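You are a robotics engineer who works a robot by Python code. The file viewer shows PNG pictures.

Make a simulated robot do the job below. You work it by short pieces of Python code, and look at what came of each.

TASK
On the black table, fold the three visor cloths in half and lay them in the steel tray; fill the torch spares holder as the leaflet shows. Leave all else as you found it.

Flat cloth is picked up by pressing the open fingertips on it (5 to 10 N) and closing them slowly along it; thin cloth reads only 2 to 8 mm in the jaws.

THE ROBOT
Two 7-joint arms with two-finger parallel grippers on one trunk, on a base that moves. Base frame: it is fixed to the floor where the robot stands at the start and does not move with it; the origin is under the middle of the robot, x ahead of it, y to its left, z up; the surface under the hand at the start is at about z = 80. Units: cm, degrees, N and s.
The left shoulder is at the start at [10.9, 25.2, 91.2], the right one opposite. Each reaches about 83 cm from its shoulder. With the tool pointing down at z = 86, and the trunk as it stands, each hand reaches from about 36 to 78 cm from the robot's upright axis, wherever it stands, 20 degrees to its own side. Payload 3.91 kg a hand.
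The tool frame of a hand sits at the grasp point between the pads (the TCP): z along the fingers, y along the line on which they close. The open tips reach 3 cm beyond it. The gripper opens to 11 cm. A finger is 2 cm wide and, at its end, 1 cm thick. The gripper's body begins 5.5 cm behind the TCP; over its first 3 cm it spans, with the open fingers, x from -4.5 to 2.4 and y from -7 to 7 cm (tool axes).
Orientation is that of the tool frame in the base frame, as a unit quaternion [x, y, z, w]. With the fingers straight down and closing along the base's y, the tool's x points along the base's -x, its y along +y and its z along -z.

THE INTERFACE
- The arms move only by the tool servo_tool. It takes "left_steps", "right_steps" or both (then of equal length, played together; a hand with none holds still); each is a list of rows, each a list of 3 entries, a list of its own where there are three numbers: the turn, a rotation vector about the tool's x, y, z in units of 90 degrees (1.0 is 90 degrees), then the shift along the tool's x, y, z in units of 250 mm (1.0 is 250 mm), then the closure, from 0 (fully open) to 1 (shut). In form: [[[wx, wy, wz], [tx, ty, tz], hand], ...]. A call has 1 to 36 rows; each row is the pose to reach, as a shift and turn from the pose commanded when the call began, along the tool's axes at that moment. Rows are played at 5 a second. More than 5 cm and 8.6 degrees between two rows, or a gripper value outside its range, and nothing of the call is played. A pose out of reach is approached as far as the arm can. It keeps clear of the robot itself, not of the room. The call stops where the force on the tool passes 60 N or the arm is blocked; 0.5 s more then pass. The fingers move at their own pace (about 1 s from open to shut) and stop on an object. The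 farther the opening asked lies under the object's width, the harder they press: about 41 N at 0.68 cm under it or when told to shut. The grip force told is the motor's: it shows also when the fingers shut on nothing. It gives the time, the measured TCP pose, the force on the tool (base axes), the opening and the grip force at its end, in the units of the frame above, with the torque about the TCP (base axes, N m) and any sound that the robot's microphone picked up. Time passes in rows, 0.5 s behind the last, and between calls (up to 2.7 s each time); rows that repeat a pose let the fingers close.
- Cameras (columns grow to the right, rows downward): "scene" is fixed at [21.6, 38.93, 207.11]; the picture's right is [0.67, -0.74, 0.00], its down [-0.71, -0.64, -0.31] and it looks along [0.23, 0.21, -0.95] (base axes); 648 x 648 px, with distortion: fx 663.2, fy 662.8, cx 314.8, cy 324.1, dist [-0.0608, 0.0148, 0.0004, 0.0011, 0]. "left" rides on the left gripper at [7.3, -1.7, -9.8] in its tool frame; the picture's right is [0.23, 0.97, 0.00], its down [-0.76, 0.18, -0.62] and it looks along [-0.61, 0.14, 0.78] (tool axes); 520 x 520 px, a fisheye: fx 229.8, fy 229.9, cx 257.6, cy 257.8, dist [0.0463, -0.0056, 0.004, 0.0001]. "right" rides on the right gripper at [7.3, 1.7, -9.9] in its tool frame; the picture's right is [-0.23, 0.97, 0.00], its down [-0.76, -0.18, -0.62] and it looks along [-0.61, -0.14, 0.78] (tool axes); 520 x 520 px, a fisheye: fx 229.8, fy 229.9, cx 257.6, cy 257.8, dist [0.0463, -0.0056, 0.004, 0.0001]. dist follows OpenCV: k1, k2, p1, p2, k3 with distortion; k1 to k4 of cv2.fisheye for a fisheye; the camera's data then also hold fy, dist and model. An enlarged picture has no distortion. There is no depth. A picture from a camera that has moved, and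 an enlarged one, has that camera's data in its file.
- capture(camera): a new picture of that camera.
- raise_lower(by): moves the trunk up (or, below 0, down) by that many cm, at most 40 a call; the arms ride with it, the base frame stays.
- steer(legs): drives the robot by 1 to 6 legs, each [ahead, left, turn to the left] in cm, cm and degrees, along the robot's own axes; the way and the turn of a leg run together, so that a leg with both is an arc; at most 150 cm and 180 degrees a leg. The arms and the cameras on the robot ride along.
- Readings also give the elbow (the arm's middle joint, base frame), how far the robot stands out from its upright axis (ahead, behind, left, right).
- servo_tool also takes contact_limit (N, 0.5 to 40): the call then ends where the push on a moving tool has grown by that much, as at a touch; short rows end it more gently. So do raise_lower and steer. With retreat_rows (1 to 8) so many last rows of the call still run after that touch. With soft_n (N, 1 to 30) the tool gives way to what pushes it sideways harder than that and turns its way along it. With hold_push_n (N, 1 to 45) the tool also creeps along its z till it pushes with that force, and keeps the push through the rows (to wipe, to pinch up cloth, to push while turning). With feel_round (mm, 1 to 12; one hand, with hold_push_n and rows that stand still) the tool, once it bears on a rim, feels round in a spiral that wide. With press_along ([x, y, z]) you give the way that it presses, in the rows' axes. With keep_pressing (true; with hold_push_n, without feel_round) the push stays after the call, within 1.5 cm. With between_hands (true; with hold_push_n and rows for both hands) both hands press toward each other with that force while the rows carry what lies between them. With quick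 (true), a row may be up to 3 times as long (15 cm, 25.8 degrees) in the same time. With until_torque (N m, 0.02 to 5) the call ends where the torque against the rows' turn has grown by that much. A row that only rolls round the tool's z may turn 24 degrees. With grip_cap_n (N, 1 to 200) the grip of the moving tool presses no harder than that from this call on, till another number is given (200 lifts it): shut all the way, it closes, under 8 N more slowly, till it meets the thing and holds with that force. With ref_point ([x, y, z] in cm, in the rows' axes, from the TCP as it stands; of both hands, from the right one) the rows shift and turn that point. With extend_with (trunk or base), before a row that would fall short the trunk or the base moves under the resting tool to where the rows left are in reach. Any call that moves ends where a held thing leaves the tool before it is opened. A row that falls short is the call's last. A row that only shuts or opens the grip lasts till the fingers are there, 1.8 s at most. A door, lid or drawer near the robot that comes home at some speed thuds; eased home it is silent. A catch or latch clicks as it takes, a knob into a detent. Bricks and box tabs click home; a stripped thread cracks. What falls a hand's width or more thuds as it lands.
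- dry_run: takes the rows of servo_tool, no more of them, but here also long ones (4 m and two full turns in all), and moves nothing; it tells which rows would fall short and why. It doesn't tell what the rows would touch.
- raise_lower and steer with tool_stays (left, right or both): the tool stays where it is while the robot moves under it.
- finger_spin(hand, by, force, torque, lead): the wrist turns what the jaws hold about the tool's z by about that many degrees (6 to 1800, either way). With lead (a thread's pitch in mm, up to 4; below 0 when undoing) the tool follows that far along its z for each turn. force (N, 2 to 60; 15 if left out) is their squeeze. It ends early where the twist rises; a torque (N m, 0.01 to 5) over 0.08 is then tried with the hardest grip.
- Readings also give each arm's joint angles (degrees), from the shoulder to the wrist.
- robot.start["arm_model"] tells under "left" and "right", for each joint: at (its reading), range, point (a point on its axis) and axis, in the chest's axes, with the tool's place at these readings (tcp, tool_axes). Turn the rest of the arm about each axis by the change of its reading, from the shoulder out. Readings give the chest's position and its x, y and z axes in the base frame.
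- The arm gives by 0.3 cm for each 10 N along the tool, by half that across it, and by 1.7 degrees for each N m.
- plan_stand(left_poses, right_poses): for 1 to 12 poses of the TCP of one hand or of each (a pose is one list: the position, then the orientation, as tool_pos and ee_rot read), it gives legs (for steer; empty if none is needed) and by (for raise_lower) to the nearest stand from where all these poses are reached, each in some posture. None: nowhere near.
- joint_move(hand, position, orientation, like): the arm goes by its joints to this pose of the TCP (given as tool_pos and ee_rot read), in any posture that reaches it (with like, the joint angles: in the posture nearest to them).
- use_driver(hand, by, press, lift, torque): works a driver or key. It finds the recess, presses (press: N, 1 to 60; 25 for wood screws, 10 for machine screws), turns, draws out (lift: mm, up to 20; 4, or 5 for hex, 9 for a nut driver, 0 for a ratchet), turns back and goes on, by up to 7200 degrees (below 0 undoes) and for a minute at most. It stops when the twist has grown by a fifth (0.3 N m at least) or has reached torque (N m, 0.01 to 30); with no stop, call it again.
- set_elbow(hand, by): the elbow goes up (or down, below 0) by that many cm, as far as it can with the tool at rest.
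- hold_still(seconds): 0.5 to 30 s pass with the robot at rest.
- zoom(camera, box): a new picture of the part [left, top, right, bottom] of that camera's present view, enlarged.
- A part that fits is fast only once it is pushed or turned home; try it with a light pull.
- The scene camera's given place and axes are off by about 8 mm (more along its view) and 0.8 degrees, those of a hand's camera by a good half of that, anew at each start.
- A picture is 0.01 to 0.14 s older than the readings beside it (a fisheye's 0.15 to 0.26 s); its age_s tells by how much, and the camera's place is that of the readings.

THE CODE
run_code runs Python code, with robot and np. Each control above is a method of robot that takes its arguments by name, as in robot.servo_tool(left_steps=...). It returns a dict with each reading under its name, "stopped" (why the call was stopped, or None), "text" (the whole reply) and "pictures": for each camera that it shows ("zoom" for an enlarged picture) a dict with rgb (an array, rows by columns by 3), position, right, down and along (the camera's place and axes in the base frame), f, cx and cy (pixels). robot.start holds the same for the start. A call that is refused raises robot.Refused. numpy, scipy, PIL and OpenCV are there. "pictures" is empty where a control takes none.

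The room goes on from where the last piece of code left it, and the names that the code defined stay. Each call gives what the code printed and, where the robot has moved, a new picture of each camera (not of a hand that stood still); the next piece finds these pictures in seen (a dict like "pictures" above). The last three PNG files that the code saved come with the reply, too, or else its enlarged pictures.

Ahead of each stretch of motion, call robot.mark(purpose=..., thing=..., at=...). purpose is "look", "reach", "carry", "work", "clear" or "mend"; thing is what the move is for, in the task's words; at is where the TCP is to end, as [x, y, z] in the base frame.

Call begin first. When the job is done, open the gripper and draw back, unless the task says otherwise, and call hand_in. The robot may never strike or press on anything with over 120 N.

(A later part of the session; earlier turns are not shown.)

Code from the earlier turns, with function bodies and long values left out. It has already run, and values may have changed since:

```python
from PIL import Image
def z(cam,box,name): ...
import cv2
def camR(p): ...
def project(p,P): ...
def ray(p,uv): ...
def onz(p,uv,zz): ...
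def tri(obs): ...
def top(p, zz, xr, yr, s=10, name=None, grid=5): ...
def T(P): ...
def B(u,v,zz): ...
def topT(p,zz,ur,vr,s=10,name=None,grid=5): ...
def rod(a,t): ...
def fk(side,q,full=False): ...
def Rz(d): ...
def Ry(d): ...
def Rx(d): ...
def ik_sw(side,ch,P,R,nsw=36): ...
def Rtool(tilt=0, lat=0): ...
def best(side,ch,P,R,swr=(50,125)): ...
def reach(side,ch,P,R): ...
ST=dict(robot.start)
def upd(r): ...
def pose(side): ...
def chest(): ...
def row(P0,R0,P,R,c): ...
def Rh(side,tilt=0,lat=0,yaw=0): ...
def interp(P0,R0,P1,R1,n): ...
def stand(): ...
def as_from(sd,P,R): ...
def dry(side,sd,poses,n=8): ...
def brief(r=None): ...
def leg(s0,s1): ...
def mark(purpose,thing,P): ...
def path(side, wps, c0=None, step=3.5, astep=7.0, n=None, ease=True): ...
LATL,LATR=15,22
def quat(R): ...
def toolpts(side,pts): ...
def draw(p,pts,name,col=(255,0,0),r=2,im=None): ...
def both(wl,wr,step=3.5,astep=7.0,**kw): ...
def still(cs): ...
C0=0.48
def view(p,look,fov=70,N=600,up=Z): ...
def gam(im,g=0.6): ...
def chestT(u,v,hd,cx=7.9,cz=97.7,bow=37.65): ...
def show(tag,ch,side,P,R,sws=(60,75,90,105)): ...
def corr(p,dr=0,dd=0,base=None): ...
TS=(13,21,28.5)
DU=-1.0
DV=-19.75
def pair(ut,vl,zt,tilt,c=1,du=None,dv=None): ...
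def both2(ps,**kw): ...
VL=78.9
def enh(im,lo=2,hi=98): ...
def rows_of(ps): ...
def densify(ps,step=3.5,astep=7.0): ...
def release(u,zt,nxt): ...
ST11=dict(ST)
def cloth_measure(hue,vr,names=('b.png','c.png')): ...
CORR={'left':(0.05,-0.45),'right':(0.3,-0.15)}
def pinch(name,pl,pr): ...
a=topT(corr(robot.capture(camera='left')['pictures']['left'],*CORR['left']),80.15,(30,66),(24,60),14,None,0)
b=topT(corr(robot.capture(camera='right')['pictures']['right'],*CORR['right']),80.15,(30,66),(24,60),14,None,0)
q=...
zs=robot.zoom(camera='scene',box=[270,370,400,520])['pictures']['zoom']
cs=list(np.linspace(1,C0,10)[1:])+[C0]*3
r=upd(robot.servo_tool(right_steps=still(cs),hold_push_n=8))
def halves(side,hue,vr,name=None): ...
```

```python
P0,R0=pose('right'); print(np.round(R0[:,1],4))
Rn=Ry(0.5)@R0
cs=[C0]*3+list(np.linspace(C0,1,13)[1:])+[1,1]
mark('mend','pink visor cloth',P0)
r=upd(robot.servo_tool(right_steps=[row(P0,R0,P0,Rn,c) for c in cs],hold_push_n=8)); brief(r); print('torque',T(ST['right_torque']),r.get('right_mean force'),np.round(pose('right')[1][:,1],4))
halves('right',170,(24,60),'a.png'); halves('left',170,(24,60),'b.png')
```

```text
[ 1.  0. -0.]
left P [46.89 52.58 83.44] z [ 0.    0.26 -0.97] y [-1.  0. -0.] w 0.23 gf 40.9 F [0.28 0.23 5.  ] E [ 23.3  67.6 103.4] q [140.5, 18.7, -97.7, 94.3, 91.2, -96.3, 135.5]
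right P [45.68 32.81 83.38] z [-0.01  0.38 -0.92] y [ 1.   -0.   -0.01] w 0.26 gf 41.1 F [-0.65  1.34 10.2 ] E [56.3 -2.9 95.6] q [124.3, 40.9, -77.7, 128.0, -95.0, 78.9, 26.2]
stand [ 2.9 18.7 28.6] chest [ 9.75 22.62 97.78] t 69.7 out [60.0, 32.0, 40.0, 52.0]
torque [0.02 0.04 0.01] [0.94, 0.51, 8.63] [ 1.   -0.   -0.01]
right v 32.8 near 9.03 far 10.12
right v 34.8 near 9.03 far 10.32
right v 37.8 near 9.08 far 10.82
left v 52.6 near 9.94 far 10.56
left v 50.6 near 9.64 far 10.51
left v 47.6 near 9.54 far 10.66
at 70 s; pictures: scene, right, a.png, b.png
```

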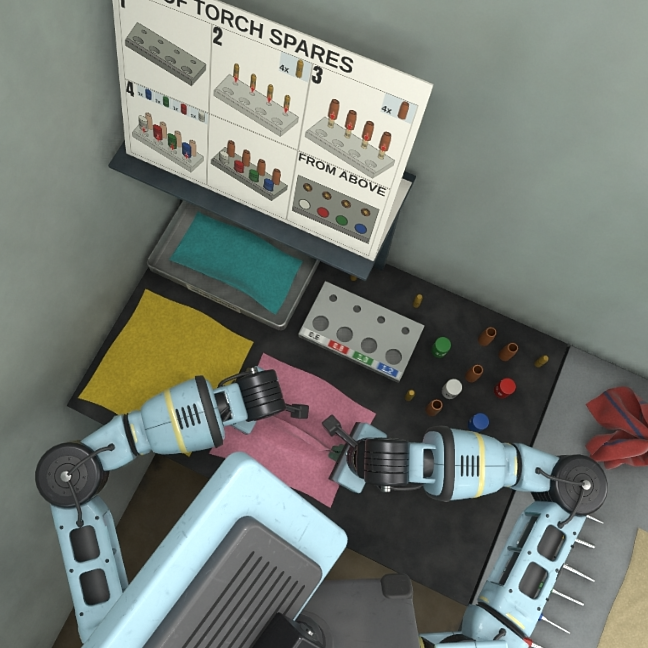

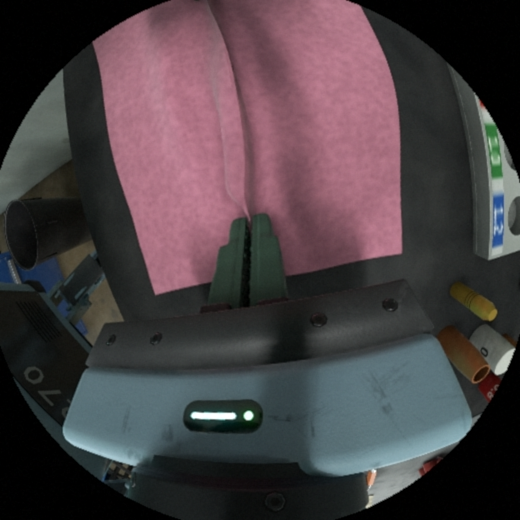

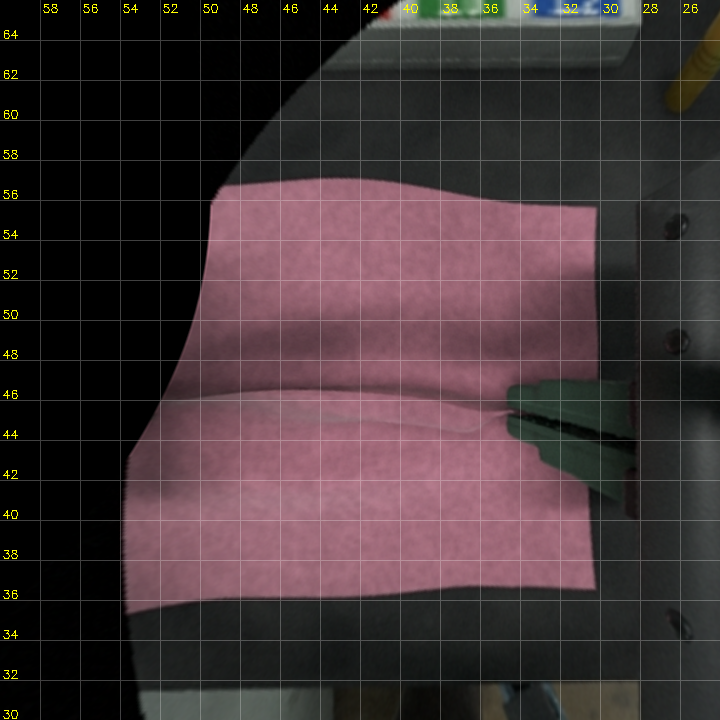

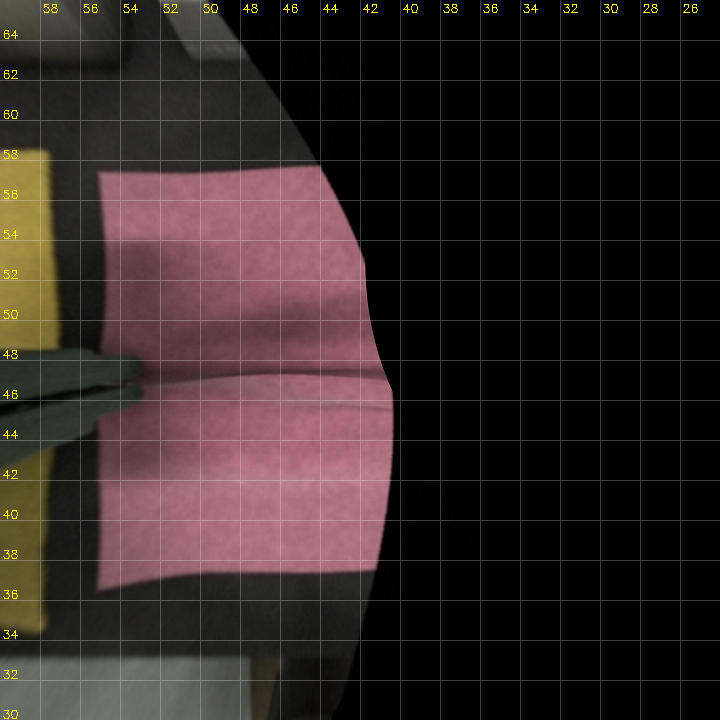

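```python
def lift(name):
    global DU,DV
    Pl,Pr=pose('left')[0],pose('right')[0]; DV=Pr[1]-Pl[1]; du=Pr[0]-Pl[0]; print('du,dv',du,DV)
    mark('work',name,Pl+[-0.5,0,13.6])
    k=both([(Pl+[0,0,3.6],Rh('left',0,LATL),1),(Pl+[-0.5,0,13.6],Rh('left',20,LATL),1)],[(Pr+[0,0,3.6],Rh('right',0,LATR),1),(Pr+[-0.5,0,13.6],Rh('right',20,LATR),1)],step=1.5,c0=1)
    t=robot.dry_run(**k)['text']; assert t.startswith('every'),t
    r=upd(robot.servo_tool(**k)); brief(r)
    return r
r=lift('pink visor cloth')
assert not r['stopped'] and ST['left_grip_width']>0.12 and ST['right_grip_width']>0.12
s0=stand(); d=np.array([TS[0]-s0[0],TS[1]-s0[1],0])
mark('carry','pink visor cloth',pose('left')[0]+d)
r=upd(robot.steer(legs=[leg(s0,TS)])); brief(r)
```

```text
du,dv -1.2089355845785477 -19.77556509312287
left P [46.49 52.68 96.71] z [ 0.32  0.25 -0.91] y [-0.94  0.   -0.33] w 0.23 gf 41.0 F [ 0.02 -0.63  0.1 ] E [ 18.8  69.4 109.2] q [151.3, 25.4, -88.1, 102.4, 89.3, -95.7, 140.1]
right P [45.11 32.89 96.57] z [ 0.32  0.37 -0.87] y [0.94 0.01 0.34] w 0.26 gf 41.0 F [-0.82  0.03  0.7 ] E [ 55.4   0.9 105.5] q [143.8, 33.0, -72.2, 127.5, -91.0, 95.0, 29.7]
stand [ 2.9 18.7 28.6] chest [ 9.84 22.63 97.69] t 72.4 out [58.0, 32.0, 43.0, 48.0]
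left P [56.52 54.88 96.67] z [ 0.32  0.25 -0.91] y [-0.94  0.   -0.33] w 0.23 gf 41.1 F [-0.1 -0.7  0.4] E [ 28.9  71.7 109.1] q [151.3, 25.5, -88.2, 102.3, 89.3, -95.7, 140.0]
right P [55.14 35.1  96.55] z [ 0.32  0.37 -0.87] y [0.94 0.   0.34] w 0.26 gf 41.2 F [-0.77  0.22  0.7 ] E [ 65.4   3.  105.5] q [143.7, 33.0, -72.2, 127.5, -91.1, 95.0, 29.6]
stand [12.8 21.2 28.3] chest [19.8  24.87 97.71] t 74.1 out [58.0, 32.0, 43.0, 48.0]
at 74 s; pictures: scene, right, left
```

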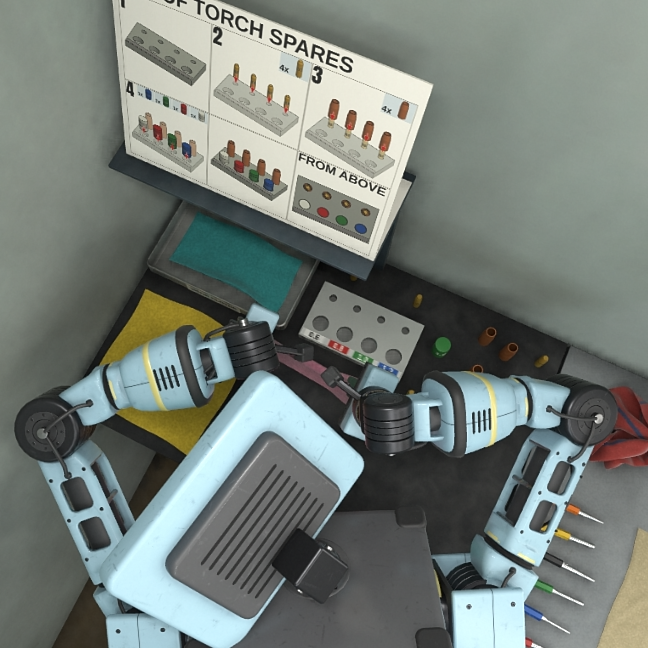

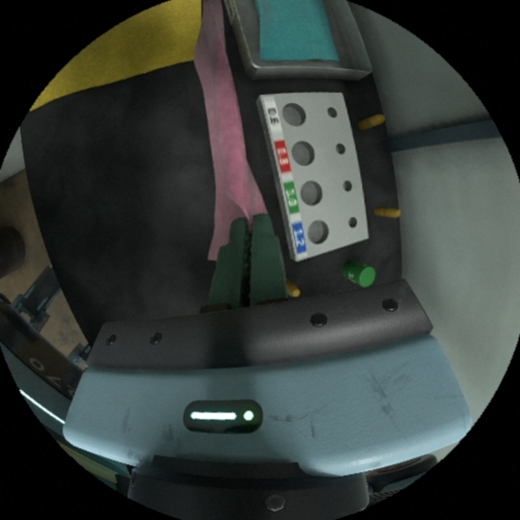

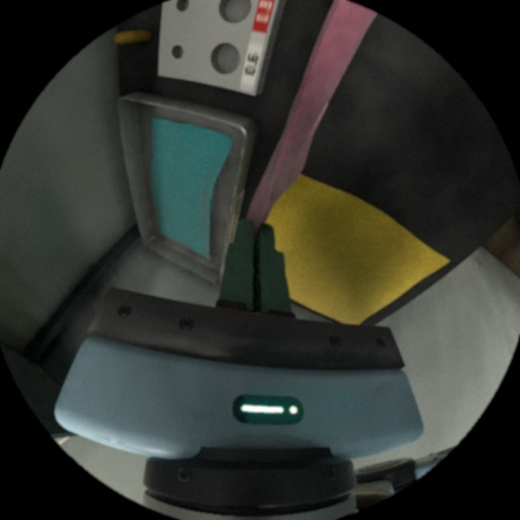

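```python
S14=dict(seen)
p1=robot.zoom(camera='right',box=[140,100,330,290])['pictures']['zoom']; p2=robot.zoom(camera='right',box=[120,0,310,150])['pictures']['zoom']
p3=robot.zoom(camera='left',box=[200,0,440,250])['pictures']['zoom']
p4=robot.zoom(camera='scene',box=[260,320,380,440])['pictures']['zoom']
Image.fromarray(np.vstack([np.hstack([enh(p1['rgb']),enh(p2['rgb'])]),np.hstack([enh(p3['rgb']),enh(cv2.resize(p4['rgb'],(520,520)))])])).save('a.png')
```

```text
at 75 s; pictures: a.png
```

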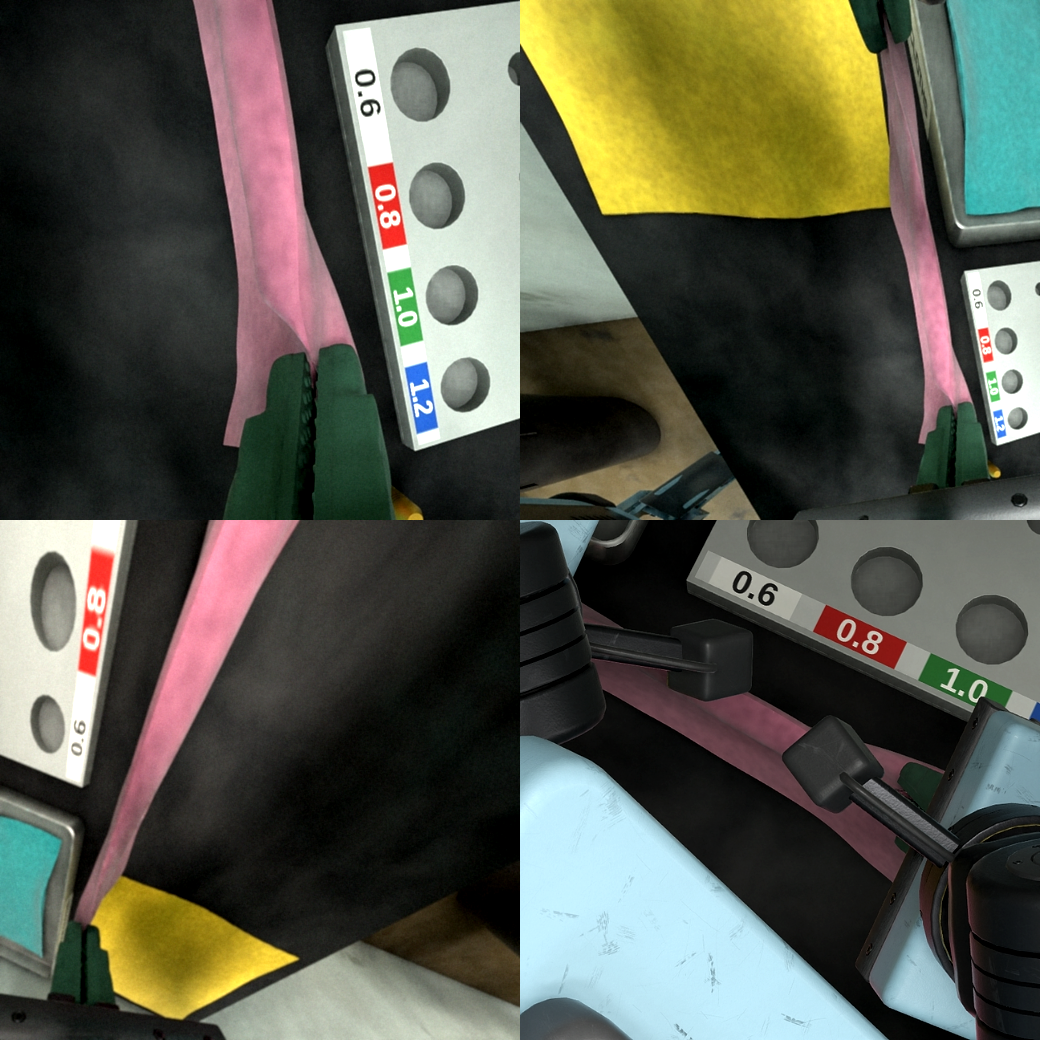

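```python
DV=-20.1; DU=-1.1
ps=[pair(62.5,60,95.0,30),pair(73,75,94.9,48),pair(77,VL,94.2,50),pair(78.6,VL,92.7,50)]
k=both2(ps,step=2.0,astep=5,c0=1); t=robot.dry_run(**k)['text']; assert t.startswith('every'),t
mark('carry','pink visor cloth',ps[-1][0][0])
r=upd(robot.servo_tool(**k)); brief(r)
p1=robot.zoom(camera='right',box=[100,0,320,320])['pictures']['zoom']
p2=robot.zoom(camera='left',box=[230,20,470,280])['pictures']['zoom']
Image.fromarray(np.hstack([enh(p1['rgb']),enh(p2['rgb'])])).save('a.png')
```

```text
left P [76.32 78.87 94.67] z [ 0.74  0.25 -0.62] y [-0.65  0.   -0.76] w 0.23 gf 41.1 F [-0.32 -3.24  0.4 ] E [ 31.9  71.8 101.3] q [136.3, 23.2, -87.3, 52.8, 72.2, -51.9, 103.9]
right P [75.22 58.95 94.62] z [ 0.71  0.38 -0.6 ] y [0.64 0.01 0.77] w 0.26 gf 41.0 F [-1.51  2.32  2.  ] E [ 60.8  21.  103.5] q [140.1, 1.2, -91.9, 66.4, -127.9, 72.9, -0.6]
stand [12.8 21.2 28.3] chest [19.86 24.92 97.62] t 79.3 out [86.0, 32.0, 42.0, 31.0]
at 79 s; pictures: scene, right, left, a.png
```

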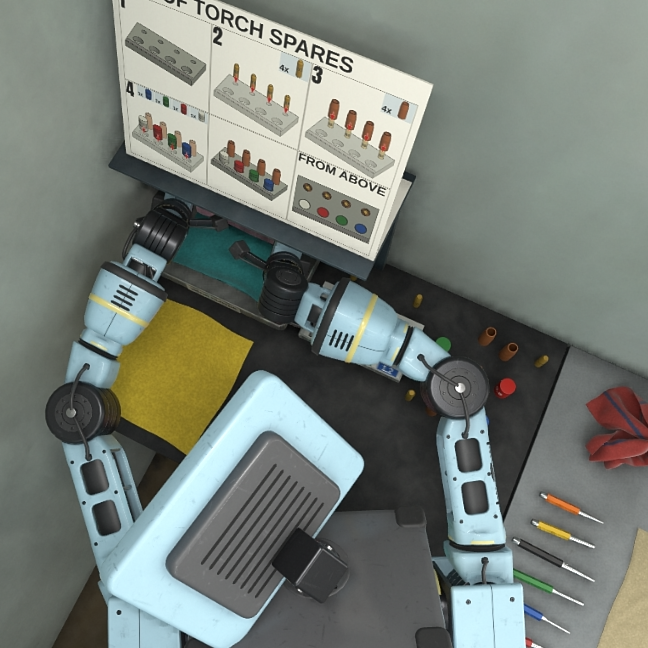

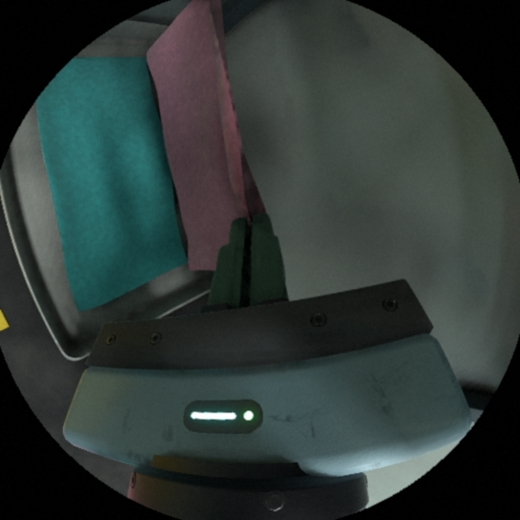

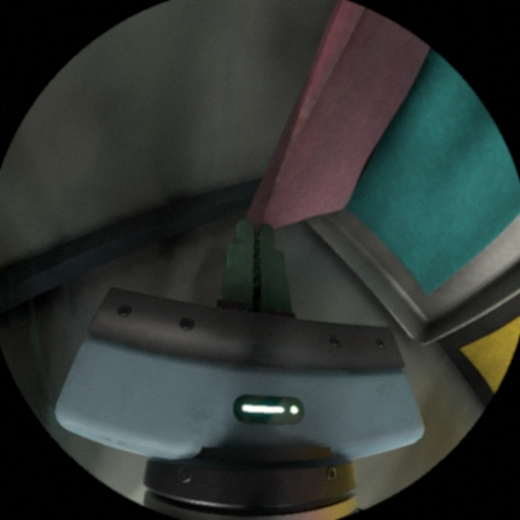

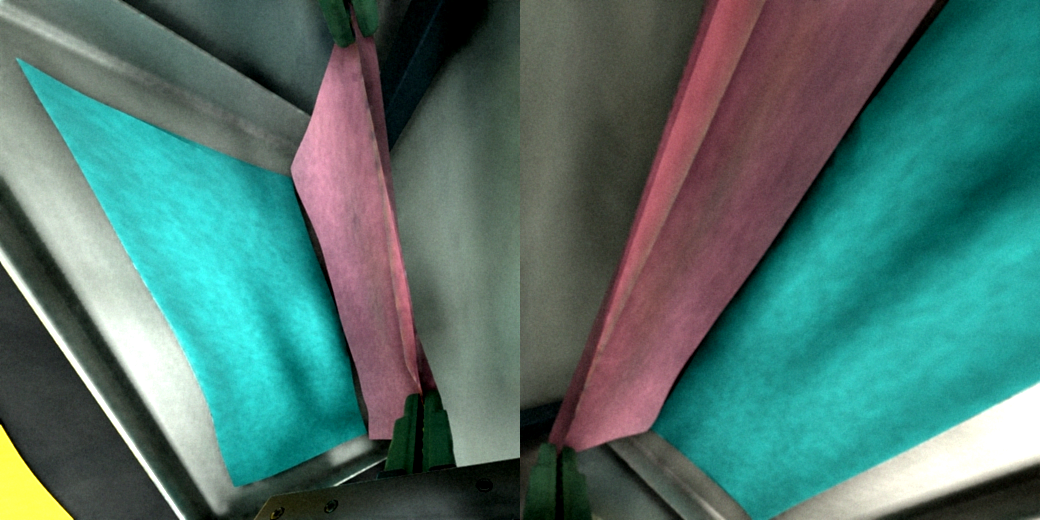

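```python
LAY2=[(78.4,91.6,50),(77.6,90.8,49),(76.3,89.8,47),(74.8,88.5,44),(73.3,87.0,41),(71.8,85.4,38),(70.3,83.8,34),(69.0,82.6,31),(67.9,82.0,28)]
ps=[pair(u,VL,zz,t) for u,zz,t in LAY2]
k=both2(ps,step=1.1,astep=4,c0=1); t=robot.dry_run(**k)['text']; assert t.startswith('every'),t
mark('carry','pink visor cloth',ps[-1][0][0])
r=upd(robot.servo_tool(**k)); brief(r)
def trayview(name='a.png'):
    zs=robot.zoom(camera='scene',box=[165,200,310,320])['pictures']['zoom']
    a=topT(zs,80.7,(62,84),(52,88),28,None,0)
    pR=robot.zoom(camera='right',box=[170,0,400,280])['pictures']['zoom']
    b=topT(pR,80.7,(61,83),(51,87),28,None,0)
    Image.fromarray(np.vstack([enh(a),enh(b)])).save(name)
trayview()
```

```text
left P [66.6  78.94 84.65] z [ 0.46  0.26 -0.85] y [-0.88 -0.   -0.48] w 0.23 gf 41.6 F [-0.42 -3.94  0.5 ] E [27.1 75.9 99.3] q [133.2, 34.2, -92.2, 71.8, 73.2, -67.8, 107.0]
right P [65.35 58.83 84.62] z [ 0.44  0.37 -0.82] y [ 0.88 -0.    0.48] w 0.26 gf 41.0 F [-0.89  3.38  1.2 ] E [61.4 21.2 98.5] q [130.7, 1.3, -87.9, 76.7, -119.6, 77.6, 11.2]
stand [12.8 21.2 28.3] chest [19.83 24.87 97.76] t 84.3 out [78.0, 32.0, 49.0, 31.0]
at 84 s; pictures: scene, right, left, a.png
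```

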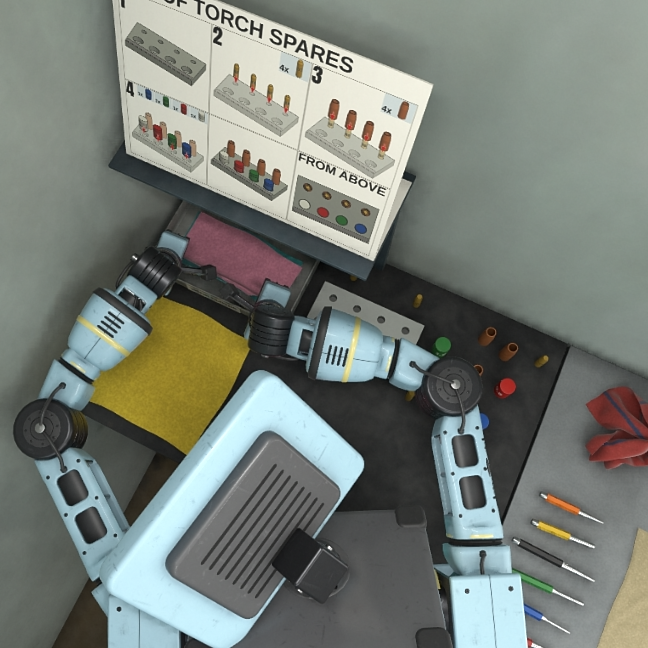

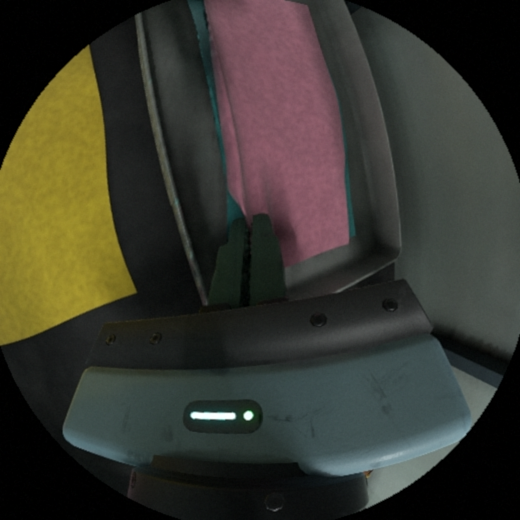

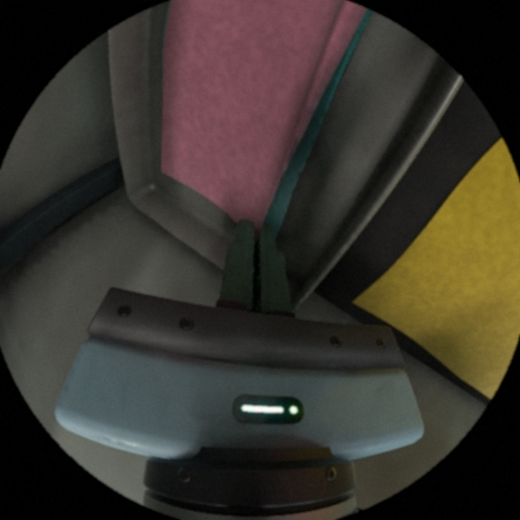

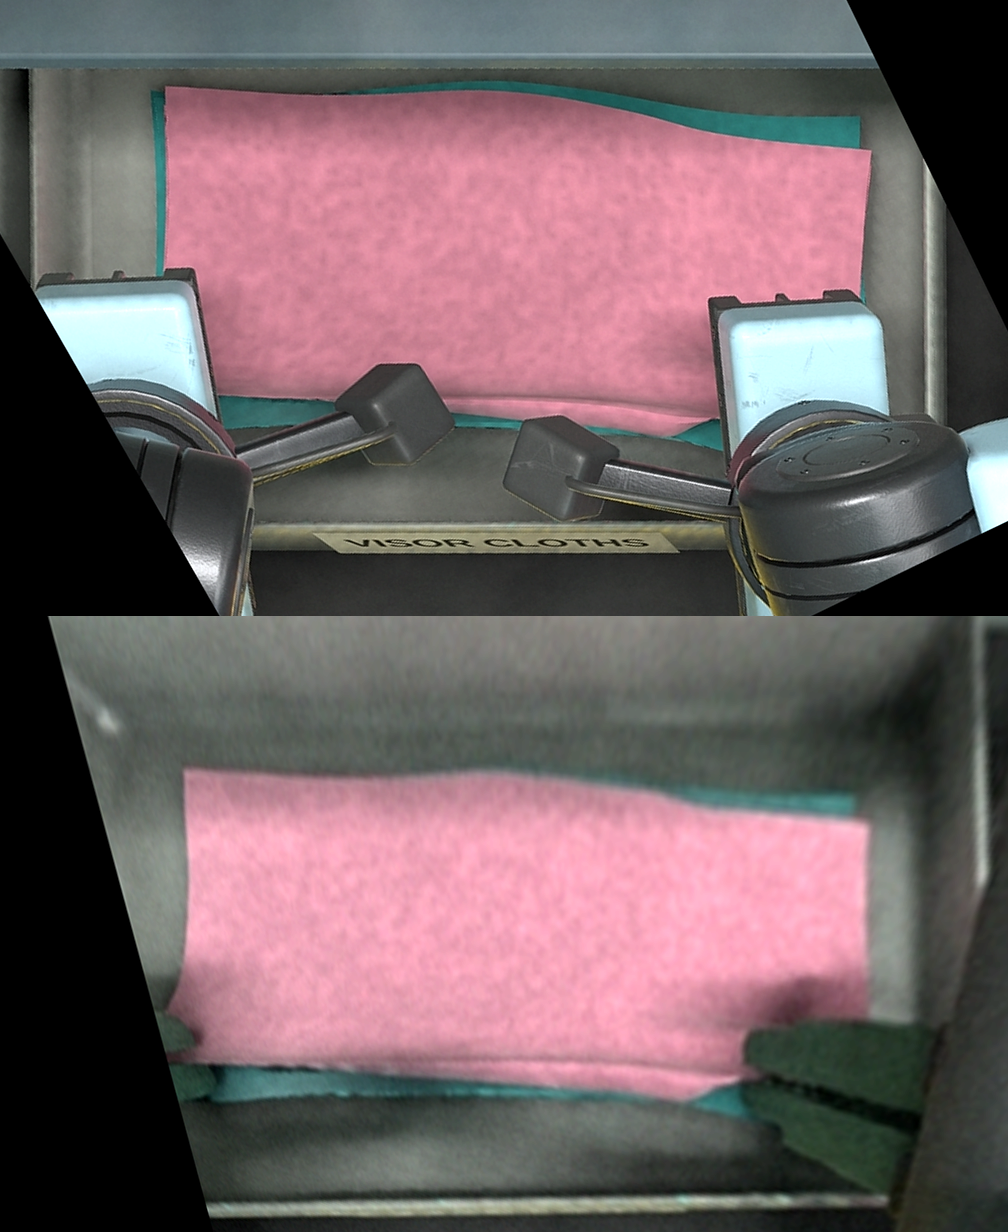

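```python
for sd in [(3,21,28.3),(2,21,28.3),(1,22,28.3),(3,20,30),(3,21,31)]:
    ch=chestT(*sd); o=[]
    for side,P,R in (('left',[47,80,83.4],Rh('left',0,LATL)),('left',[47.5,80,97],Rh('left',20,LATL)),('right',[45.8,59.8,83.4],Rh('right',0,LATR)),('right',[46.3,59.8,97],Rh('right',20,LATR))):
        c=[(q,E) for sw,q,mg,E in ik_sw(side,ch,P,R,24) if sw==90 and q[1]<95 and q[5]*(1 if side=='right' else -1)>0]
        o.append((round(reach(side,ch,P,R),1),round(c[0][1][1],1),round(c[0][0][1]),round(c[0][0][5])) if c else None)
    print(sd,[tuple(map(float,x)) if x else None for x in o])
```

```text
(3, 21, 28.3) [(55.2, 76.4, 36.0, -96.0), (53.1, 77.3, 43.0, -87.0), (54.5, 22.3, -1.0, 72.0), (54.9, 23.9, -6.0, 89.0)]
(2, 21, 28.3) [(56.0, 75.8, 34.0, -96.0), (53.9, 76.9, 41.0, -87.0), (54.9, 22.2, -1.0, 72.0), (55.3, 23.7, -6.0, 88.0)]
(1, 22, 28.3) [(56.4, 76.1, 32.0, -96.0), (54.2, 77.4, 39.0, -88.0), (54.4, 22.1, 1.0, 72.0), (54.7, 23.7, -3.0, 88.0)]
(3, 20, 30) [(56.4, 74.8, 33.0, -96.0), (54.3, 75.9, 40.0, -87.0), (54.6, 22.3, 0.0, 72.0), (55.1, 24.0, -5.0, 89.0)]
(3, 21, 31) [(56.4, 75.4, 31.0, -96.0), (54.2, 76.6, 38.0, -87.0), (53.2, 22.5, 3.0, 73.0), (53.8, 24.3, -2.0, 90.0)]
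at 84 s; pictures: none, as the robot has not moved
```

```python
YS=(1.5,19.3,30)
def ride(P,R,s_from,s_to):
    M=Rz(s_to[2]-s_from[2]); return M@(np.array(P,float)-[s_from[0],s_from[1],0])+[s_to[0],s_to[1],0], M@R
print(dry('right',YS,[([45.8,59.8,89],Rh('right',0,LATR)),([45.8,59.8,83.4],Rh('right',0,LATR)),([47.5,59.3,97],Rh('right',20,LATR))]))
s0=stand()
hov=(ride([46.9,79.3,89.3],Rh('left',0,LATL),YS,s0)+(C0,),ride([45.7,59.3,89.3],Rh('right',0,LATR),YS,s0)+(C0,))
print(hov[0][0],hov[1][0])
for i,s in enumerate(('left','right')): show('hov',chest(),s,hov[i][0].round(1),hov[i][1],(75,90))
ps=release(67.3,82.0,[hov])
k=rows_of(ps); t=robot.dry_run(**k)['text']; assert t.startswith('every'),t
mark('clear','pink visor cloth',hov[0][0])
r=upd(robot.servo_tool(**k)); brief(r)
assert not r['stopped']
mark('reach','yellow visor cloth',[46.9,79.3,89.3])
r=upd(robot.steer(legs=[leg(stand(),YS)])); brief(r)
zs=robot.zoom(camera='scene',box=[160,200,310,320])['pictures']['zoom']
Image.fromarray(enh(topT(zs,80.7,(62,84),(52,88),28,None,0))).save('a.png')
def cloth_measure(hue,vr,names=('b.png','c.png')):
    out={}
    for side,nm in zip(('left','right'),names):
        p=robot.capture(camera=side)['pictures'][side]; out[side]=p
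        im=topT(corr(p,*CORR[side]),80.15,(30,66),vr,20,nm,2)
        hsv=cv2.cvtColor(im,cv2.COLOR_RGB2HSV).astype(int); m=(np.abs((hsv[...,0]-hue+90)%180-90)<12)&(hsv[...,1]>100)&(hsv[...,2]>60)
        m=cv2.morphologyEx(m.astype(np.uint8),cv2.MORPH_OPEN,np.ones((5,5)))
        n,lab,stt,_=cv2.connectedComponentsWithStats(m); m=lab==1+np.argmax(stt[1:,4])
        cols=np.where(m.any(0))[0]; v_hi,v_lo=vr[1]-cols[0]/20,vr[1]-cols[-1]/20
        print(side,'v range',v_lo,v_hi)
        for vv in (v_hi-np.array([1.5,3,5,8]) if side=='left' else v_lo+np.array([1.5,3,5,8])):
            ii=np.where(m[:,int((vr[1]-vv)*20)])[0]; print('   v',round(vv,1),'u',66-ii[-1]/20,66-ii[0]/20,'mid',round(66-(ii[0]+ii[-1])/40,2))
    return out
S15=cloth_measure(25,(52,88))
```

```text
every row is in reach
[59.94 79.82 89.3 ] [58.15 59.87 89.3 ]
hov left [59.9 79.8 89.3] reach 58.4
     75.0 [ 147.   28. -107.   60.   93.  -92.   90.] 23 [ 29.  73. 106.]
     90.0 [ 139.   29.  -90.   60.   81. -100.   89.] 15 [ 29.  74. 102.]
hov right [58.1 59.9 89.3] reach 56.1
     75.0 [145.  -1. -96.  69. -76.  68.  11.] 22 [ 59.  22. 106.]
     90.0 [137.  -1. -84.  69. -88.  77.  12.] 22 [ 60.  22. 102.]
left P [59.86 79.76 89.29] z [ 0.    0.26 -0.97] y [-1.    0.03  0.  ] w 5.74 gf 0.1 F [0.06 0.19 0.  ] E [ 29.2  73.6 103.8] q [142.0, 28.3, -97.0, 60.0, 85.8, -96.6, 89.5]
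right P [58.27 59.79 89.45] z [ 0.01  0.38 -0.93] y [ 1.   -0.04 -0.01] w 5.74 gf 0.0 F [-0.29  0.08 -0.1 ] E [60.3 22.9 98.8] q [130.2, -2.3, -74.0, 69.3, -97.3, 83.9, 11.9]
stand [12.8 21.2 28.3] chest [19.84 24.88 97.71] t 91.9 out [74.0, 32.0, 46.0, 31.0]
left P [46.75 79.16 89.31] z [-0.    0.26 -0.97] y [-1.  0.  0.] w 5.74 gf 0.0 F [-0.15 -0.16  0.  ] E [ 16.3  72.  103.8] q [141.9, 28.2, -96.9, 60.0, 85.8, -96.6, 89.6]
right P [45.71 59.15 89.41] z [-0.    0.38 -0.93] y [ 1.   -0.01 -0.01] w 5.74 gf 0.1 F [-0.1   0.03  0.1 ] E [48.9 22.4 98.8] q [130.2, -2.3, -74.0, 69.3, -97.4, 83.9, 11.9]
stand [ 1.7 19.2 30.1] chest [ 8.36 23.1  97.74] t 93.4 out [74.0, 32.0, 46.0, 31.0]
left v range 65.6 83.3
   v 81.8 u 34.15 58.55 mid 46.35
   v 80.3 u 34.35 58.55 mid 46.45
   v 78.3 u 34.55 58.6 mid 46.58
   v 75.3 u 34.5 58.85 mid 46.68
right v range 57.25 82.75
   v 58.8 u 32.7 57.75 mid 45.22
   v 60.2 u 32.9 57.7 mid 45.3
   v 62.2 u 33.2 57.7 mid 45.45
   v 65.2 u 33.35 58.1 mid 45.72
at 93 s; pictures: scene, right, left, a.png, b.png, c.png
```

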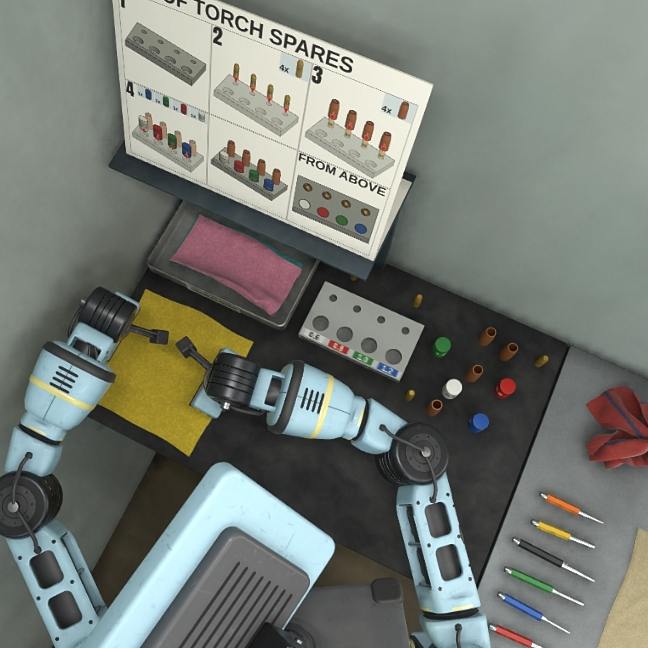

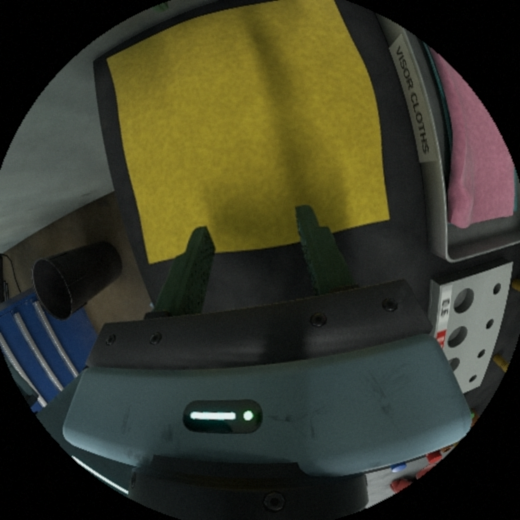

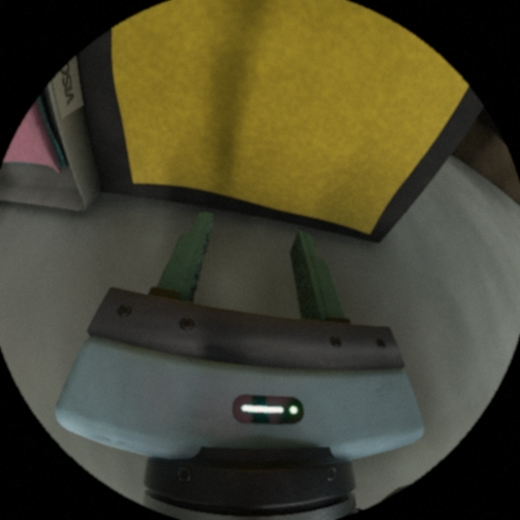

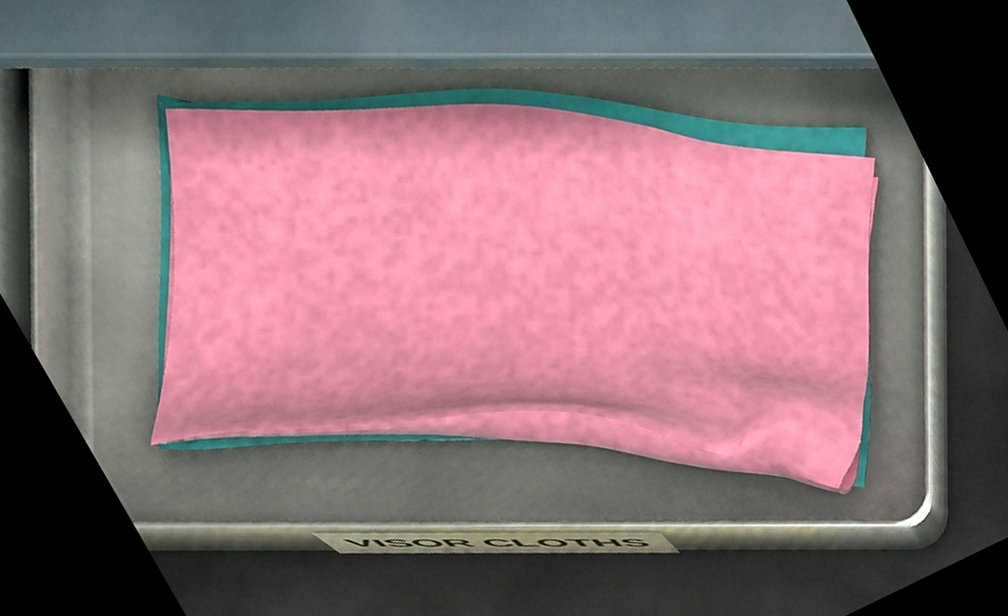

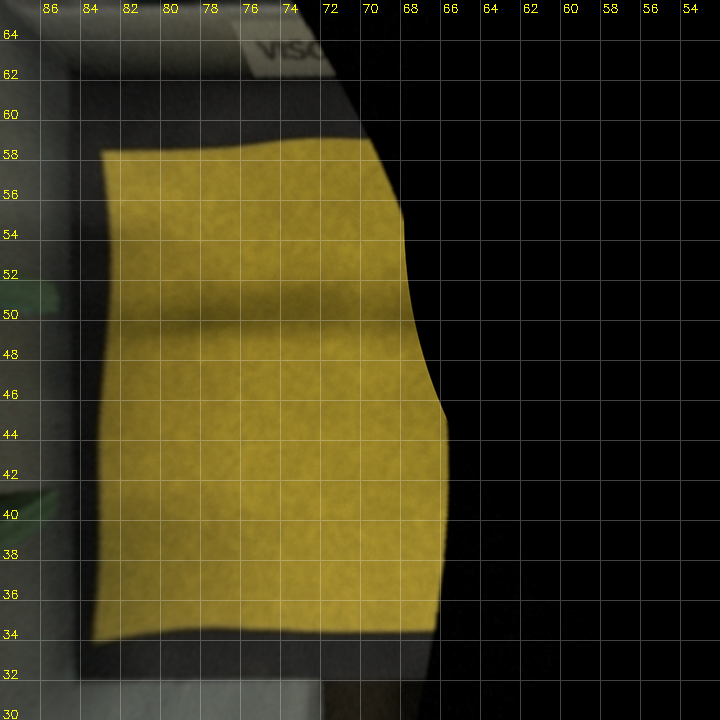

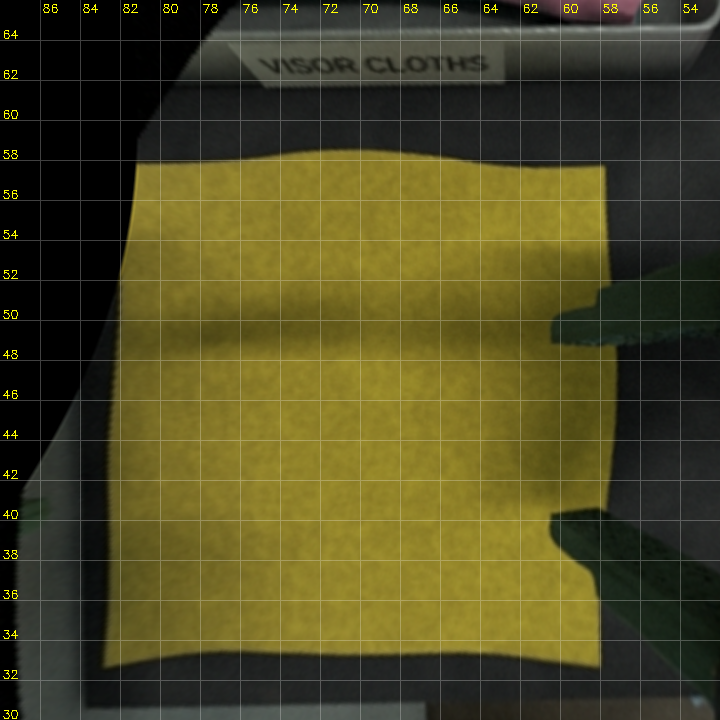

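```python
pl,pr=(46.45,79.7),(45.35,59.75)
mark('reach','yellow visor cloth',[pl[0],pl[1],83.4])
k=both([([pl[0],pl[1],83.9],Rh('left',0,LATL),C0)],[([pr[0],pr[1],83.9],Rh('right',-0.2,LATR),C0)],step=1.2)
r=upd(robot.servo_tool(**k)); brief(r); assert not r['stopped']
t0={s:(T(ST[s+'_torque']),T(ST[s+'_wrist_force'])) for s in('left','right')}
mark('work','yellow visor cloth',[pl[0],pl[1],83.3])
r=upd(robot.servo_tool(left_steps=still([C0]*5),right_steps=still([C0]*5),hold_push_n=8)); brief(r)
for s in('left','right'):
    dt=T(ST[s+'_torque'])-t0[s][0]; dF=T(ST[s+'_wrist_force'])-t0[s][1]
    print(s,'dtorque',dt,'dF',dF,'near minus far N',(dt[1]+0.031*dF[0])/0.033, 'tilt',np.degrees(pose(s)[1][0,2]))
```

```text
left P [46.42 79.67 83.88] z [-0.    0.26 -0.96] y [-1.  0.  0.] w 5.74 gf 0.1 F [-0.3  -0.33  0.2 ] E [ 15.6  73.  101. ] q [136.9, 30.5, -97.0, 63.5, 83.0, -92.2, 91.8]
right P [45.32 59.76 83.82] z [-0.    0.37 -0.93] y [ 1.  0. -0.] w 5.74 gf 0.1 F [-0.11  0.34 -0.1 ] E [48.8 22.6 95.9] q [125.4, -2.5, -77.4, 70.2, -100.7, 79.8, 11.9]
stand [ 1.7 19.2 30.1] chest [ 8.36 23.1  97.73] t 95.0 out [74.0, 32.0, 47.0, 31.0]
left P [46.44 79.8  83.31] z [-0.    0.26 -0.96] y [-1.  0.  0.] w 5.74 gf 0.0 F [-0.71 -1.36  8.6 ] E [ 15.8  73.  100.6] q [136.1, 30.3, -96.9, 62.8, 82.6, -91.7, 91.4]
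right P [45.33 59.92 83.44] z [-0.    0.37 -0.93] y [ 1.  0. -0.] w 5.71 gf 0.0 F [-0.04 -4.05  7.  ] E [48.7 22.8 95.7] q [125.1, -3.1, -77.7, 69.3, -101.0, 79.4, 11.6]
stand [ 1.7 19.2 30.1] chest [ 8.27 22.98 97.73] t 96.1 out [75.0, 32.0, 47.0, 31.0]
left dtorque [-0.08  0.17  0.01] dF [-0.4  -1.03  8.4 ] near minus far N 4.712321659627236 tilt -0.16972706113748134
right dtorque [-0.07 -0.08 -0.03] dF [ 0.07 -4.4   7.1 ] near minus far N -2.503530699259809 tilt -0.17391418245874016
at 96 s; pictures: scene, right, left
```

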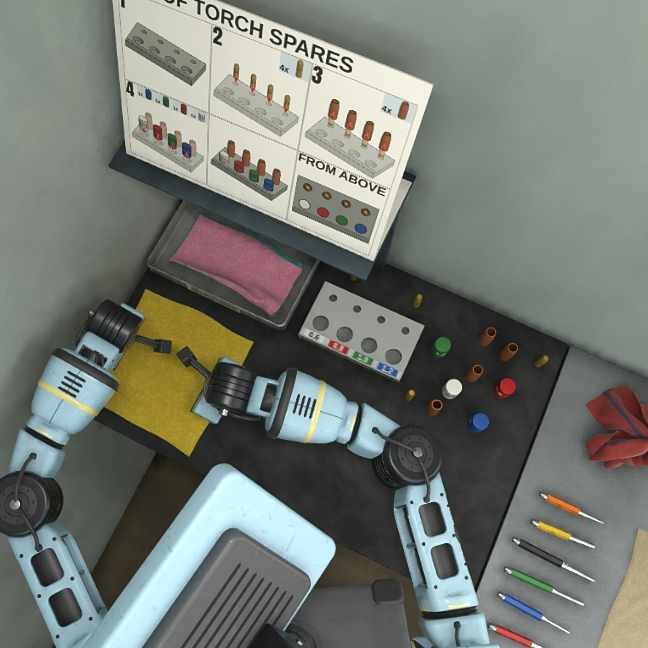

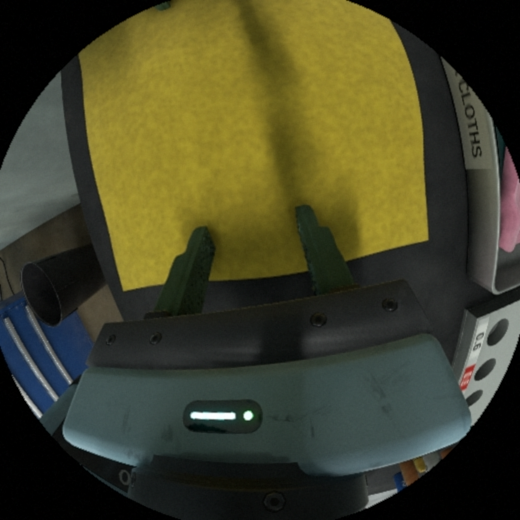

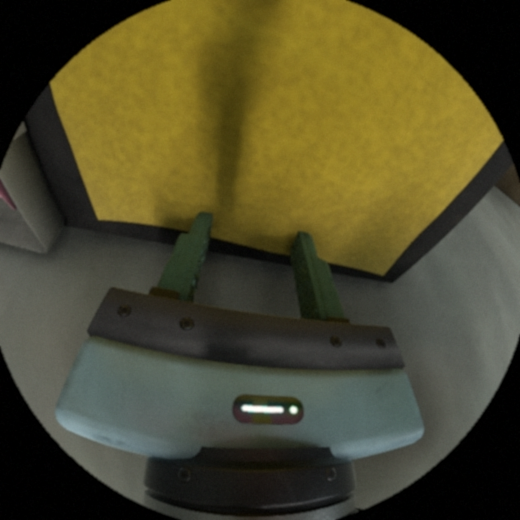

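```python
cs=[C0]*1+list(np.linspace(C0,1,12)[1:])+[1,1]
k={}
for s,a_ in (('left',0.35),('right',-0.15)):
    P0,R0=pose(s); k[s+'_steps']=[row(P0,R0,P0,Ry(a_)@R0,c) for c in cs]
r=upd(robot.servo_tool(hold_push_n=8,**k)); brief(r)
halves('right',25,(52,88),'a.png'); halves('left',25,(52,88),'b.png')
```

```text
left P [46.44 79.91 83.29] z [-0.    0.25 -0.97] y [-1. -0.  0.] w 0.23 gf 41.5 F [ 1.3  -0.17  7.4 ] E [ 15.8  73.1 100.5] q [135.8, 30.4, -96.4, 62.7, 82.5, -91.7, 91.4]
right P [45.04 60.18 83.43] z [-0.01  0.39 -0.92] y [ 1.    0.01 -0.  ] w 0.52 gf 10.6 F [-2.68 -0.99 10.3 ] E [48.7 22.6 95.5] q [124.8, -2.8, -77.6, 70.0, -101.3, 78.5, 11.7]
stand [ 1.7 19.2 30.1] chest [ 8.26 23.03 97.72] t 105.9 out [75.0, 32.0, 47.0, 31.0]
right v 60.2 near 9.49 far 10.91
right v 62.2 near 9.34 far 11.06
right v 65.2 near 9.39 far 11.51
left v 79.9 near 9.84 far 10.36
left v 77.9 near 9.64 far 10.46
left v 74.9 near 9.69 far 10.76
at 106 s; pictures: scene, right, left, a.png, b.png
```

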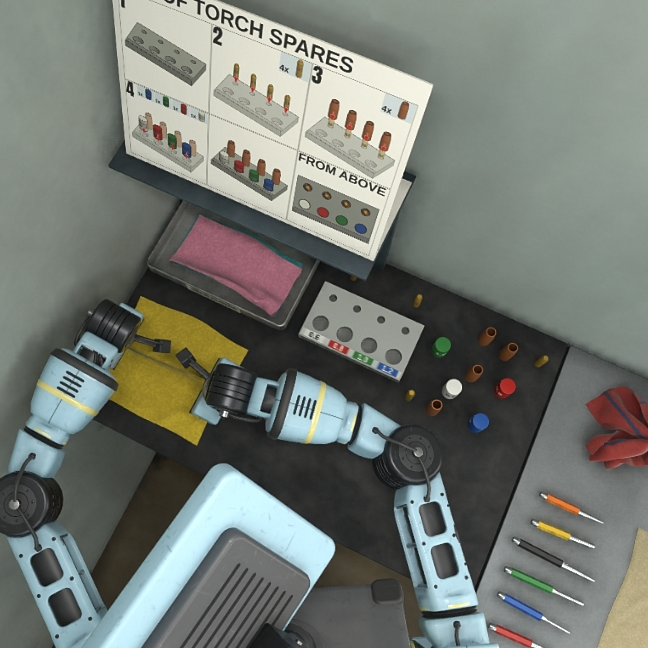

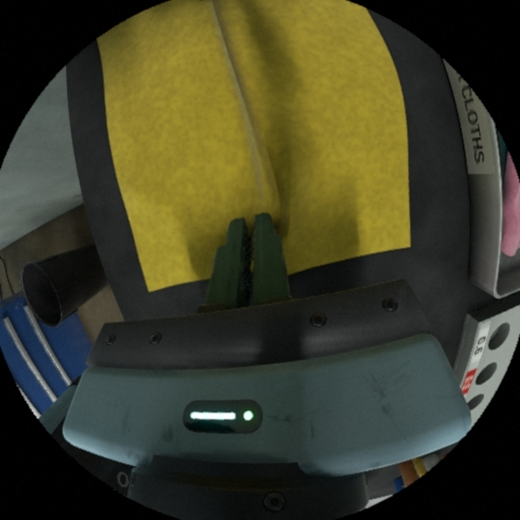

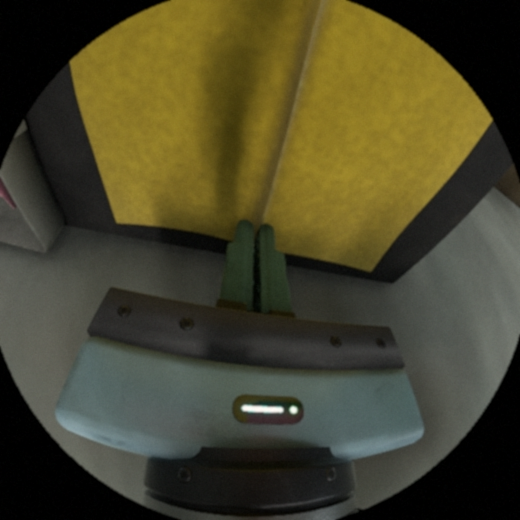

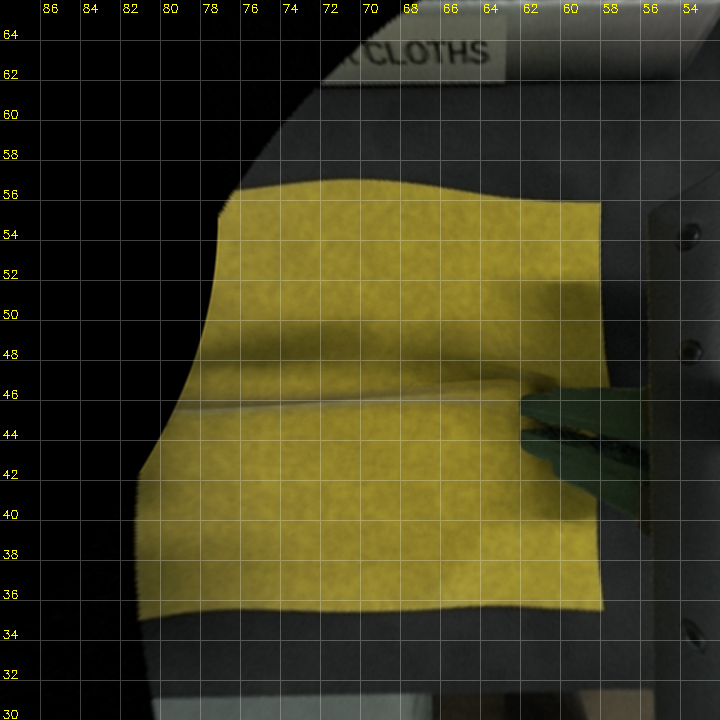

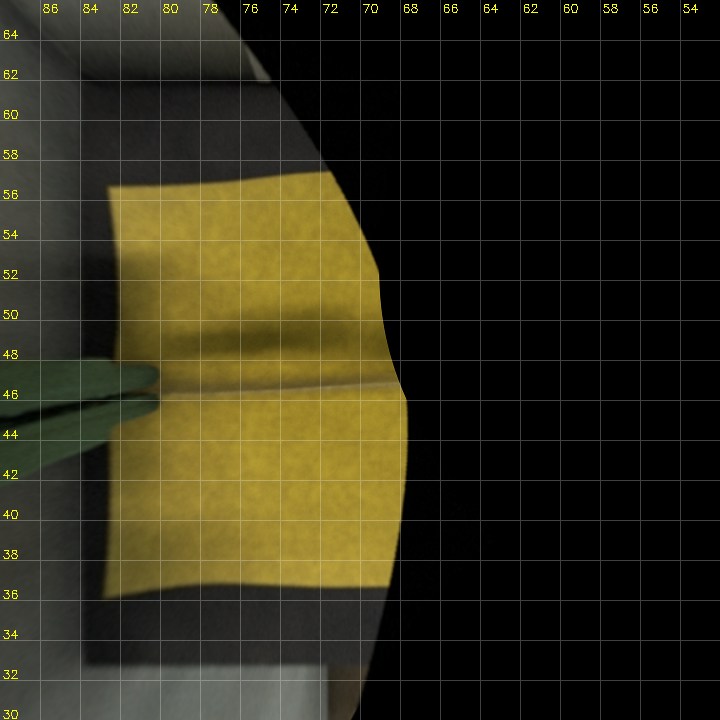

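```python
p1=robot.zoom(camera='right',box=[205,170,305,270])['pictures']['zoom']
p2=robot.zoom(camera='right',box=[170,120,350,310])['pictures']['zoom']
p3=robot.zoom(camera='left',box=[250,0,390,60])['pictures']['zoom']
p4=robot.zoom(camera='scene',box=[140,340,248,448])['pictures']['zoom']
Image.fromarray(np.vstack([np.hstack([enh(p1['rgb']),enh(p2['rgb'])]),np.hstack([enh(p3['rgb']),enh(cv2.resize(p4['rgb'],(520,520)))])])).save('a.png')
print({k:v for k,v in robot.capture(camera='right').items() if k!='pictures'})
```

```text
{'stopped': None, 'text': 'taken', 'taken': ''}
at 106 s; pictures: a.png
```

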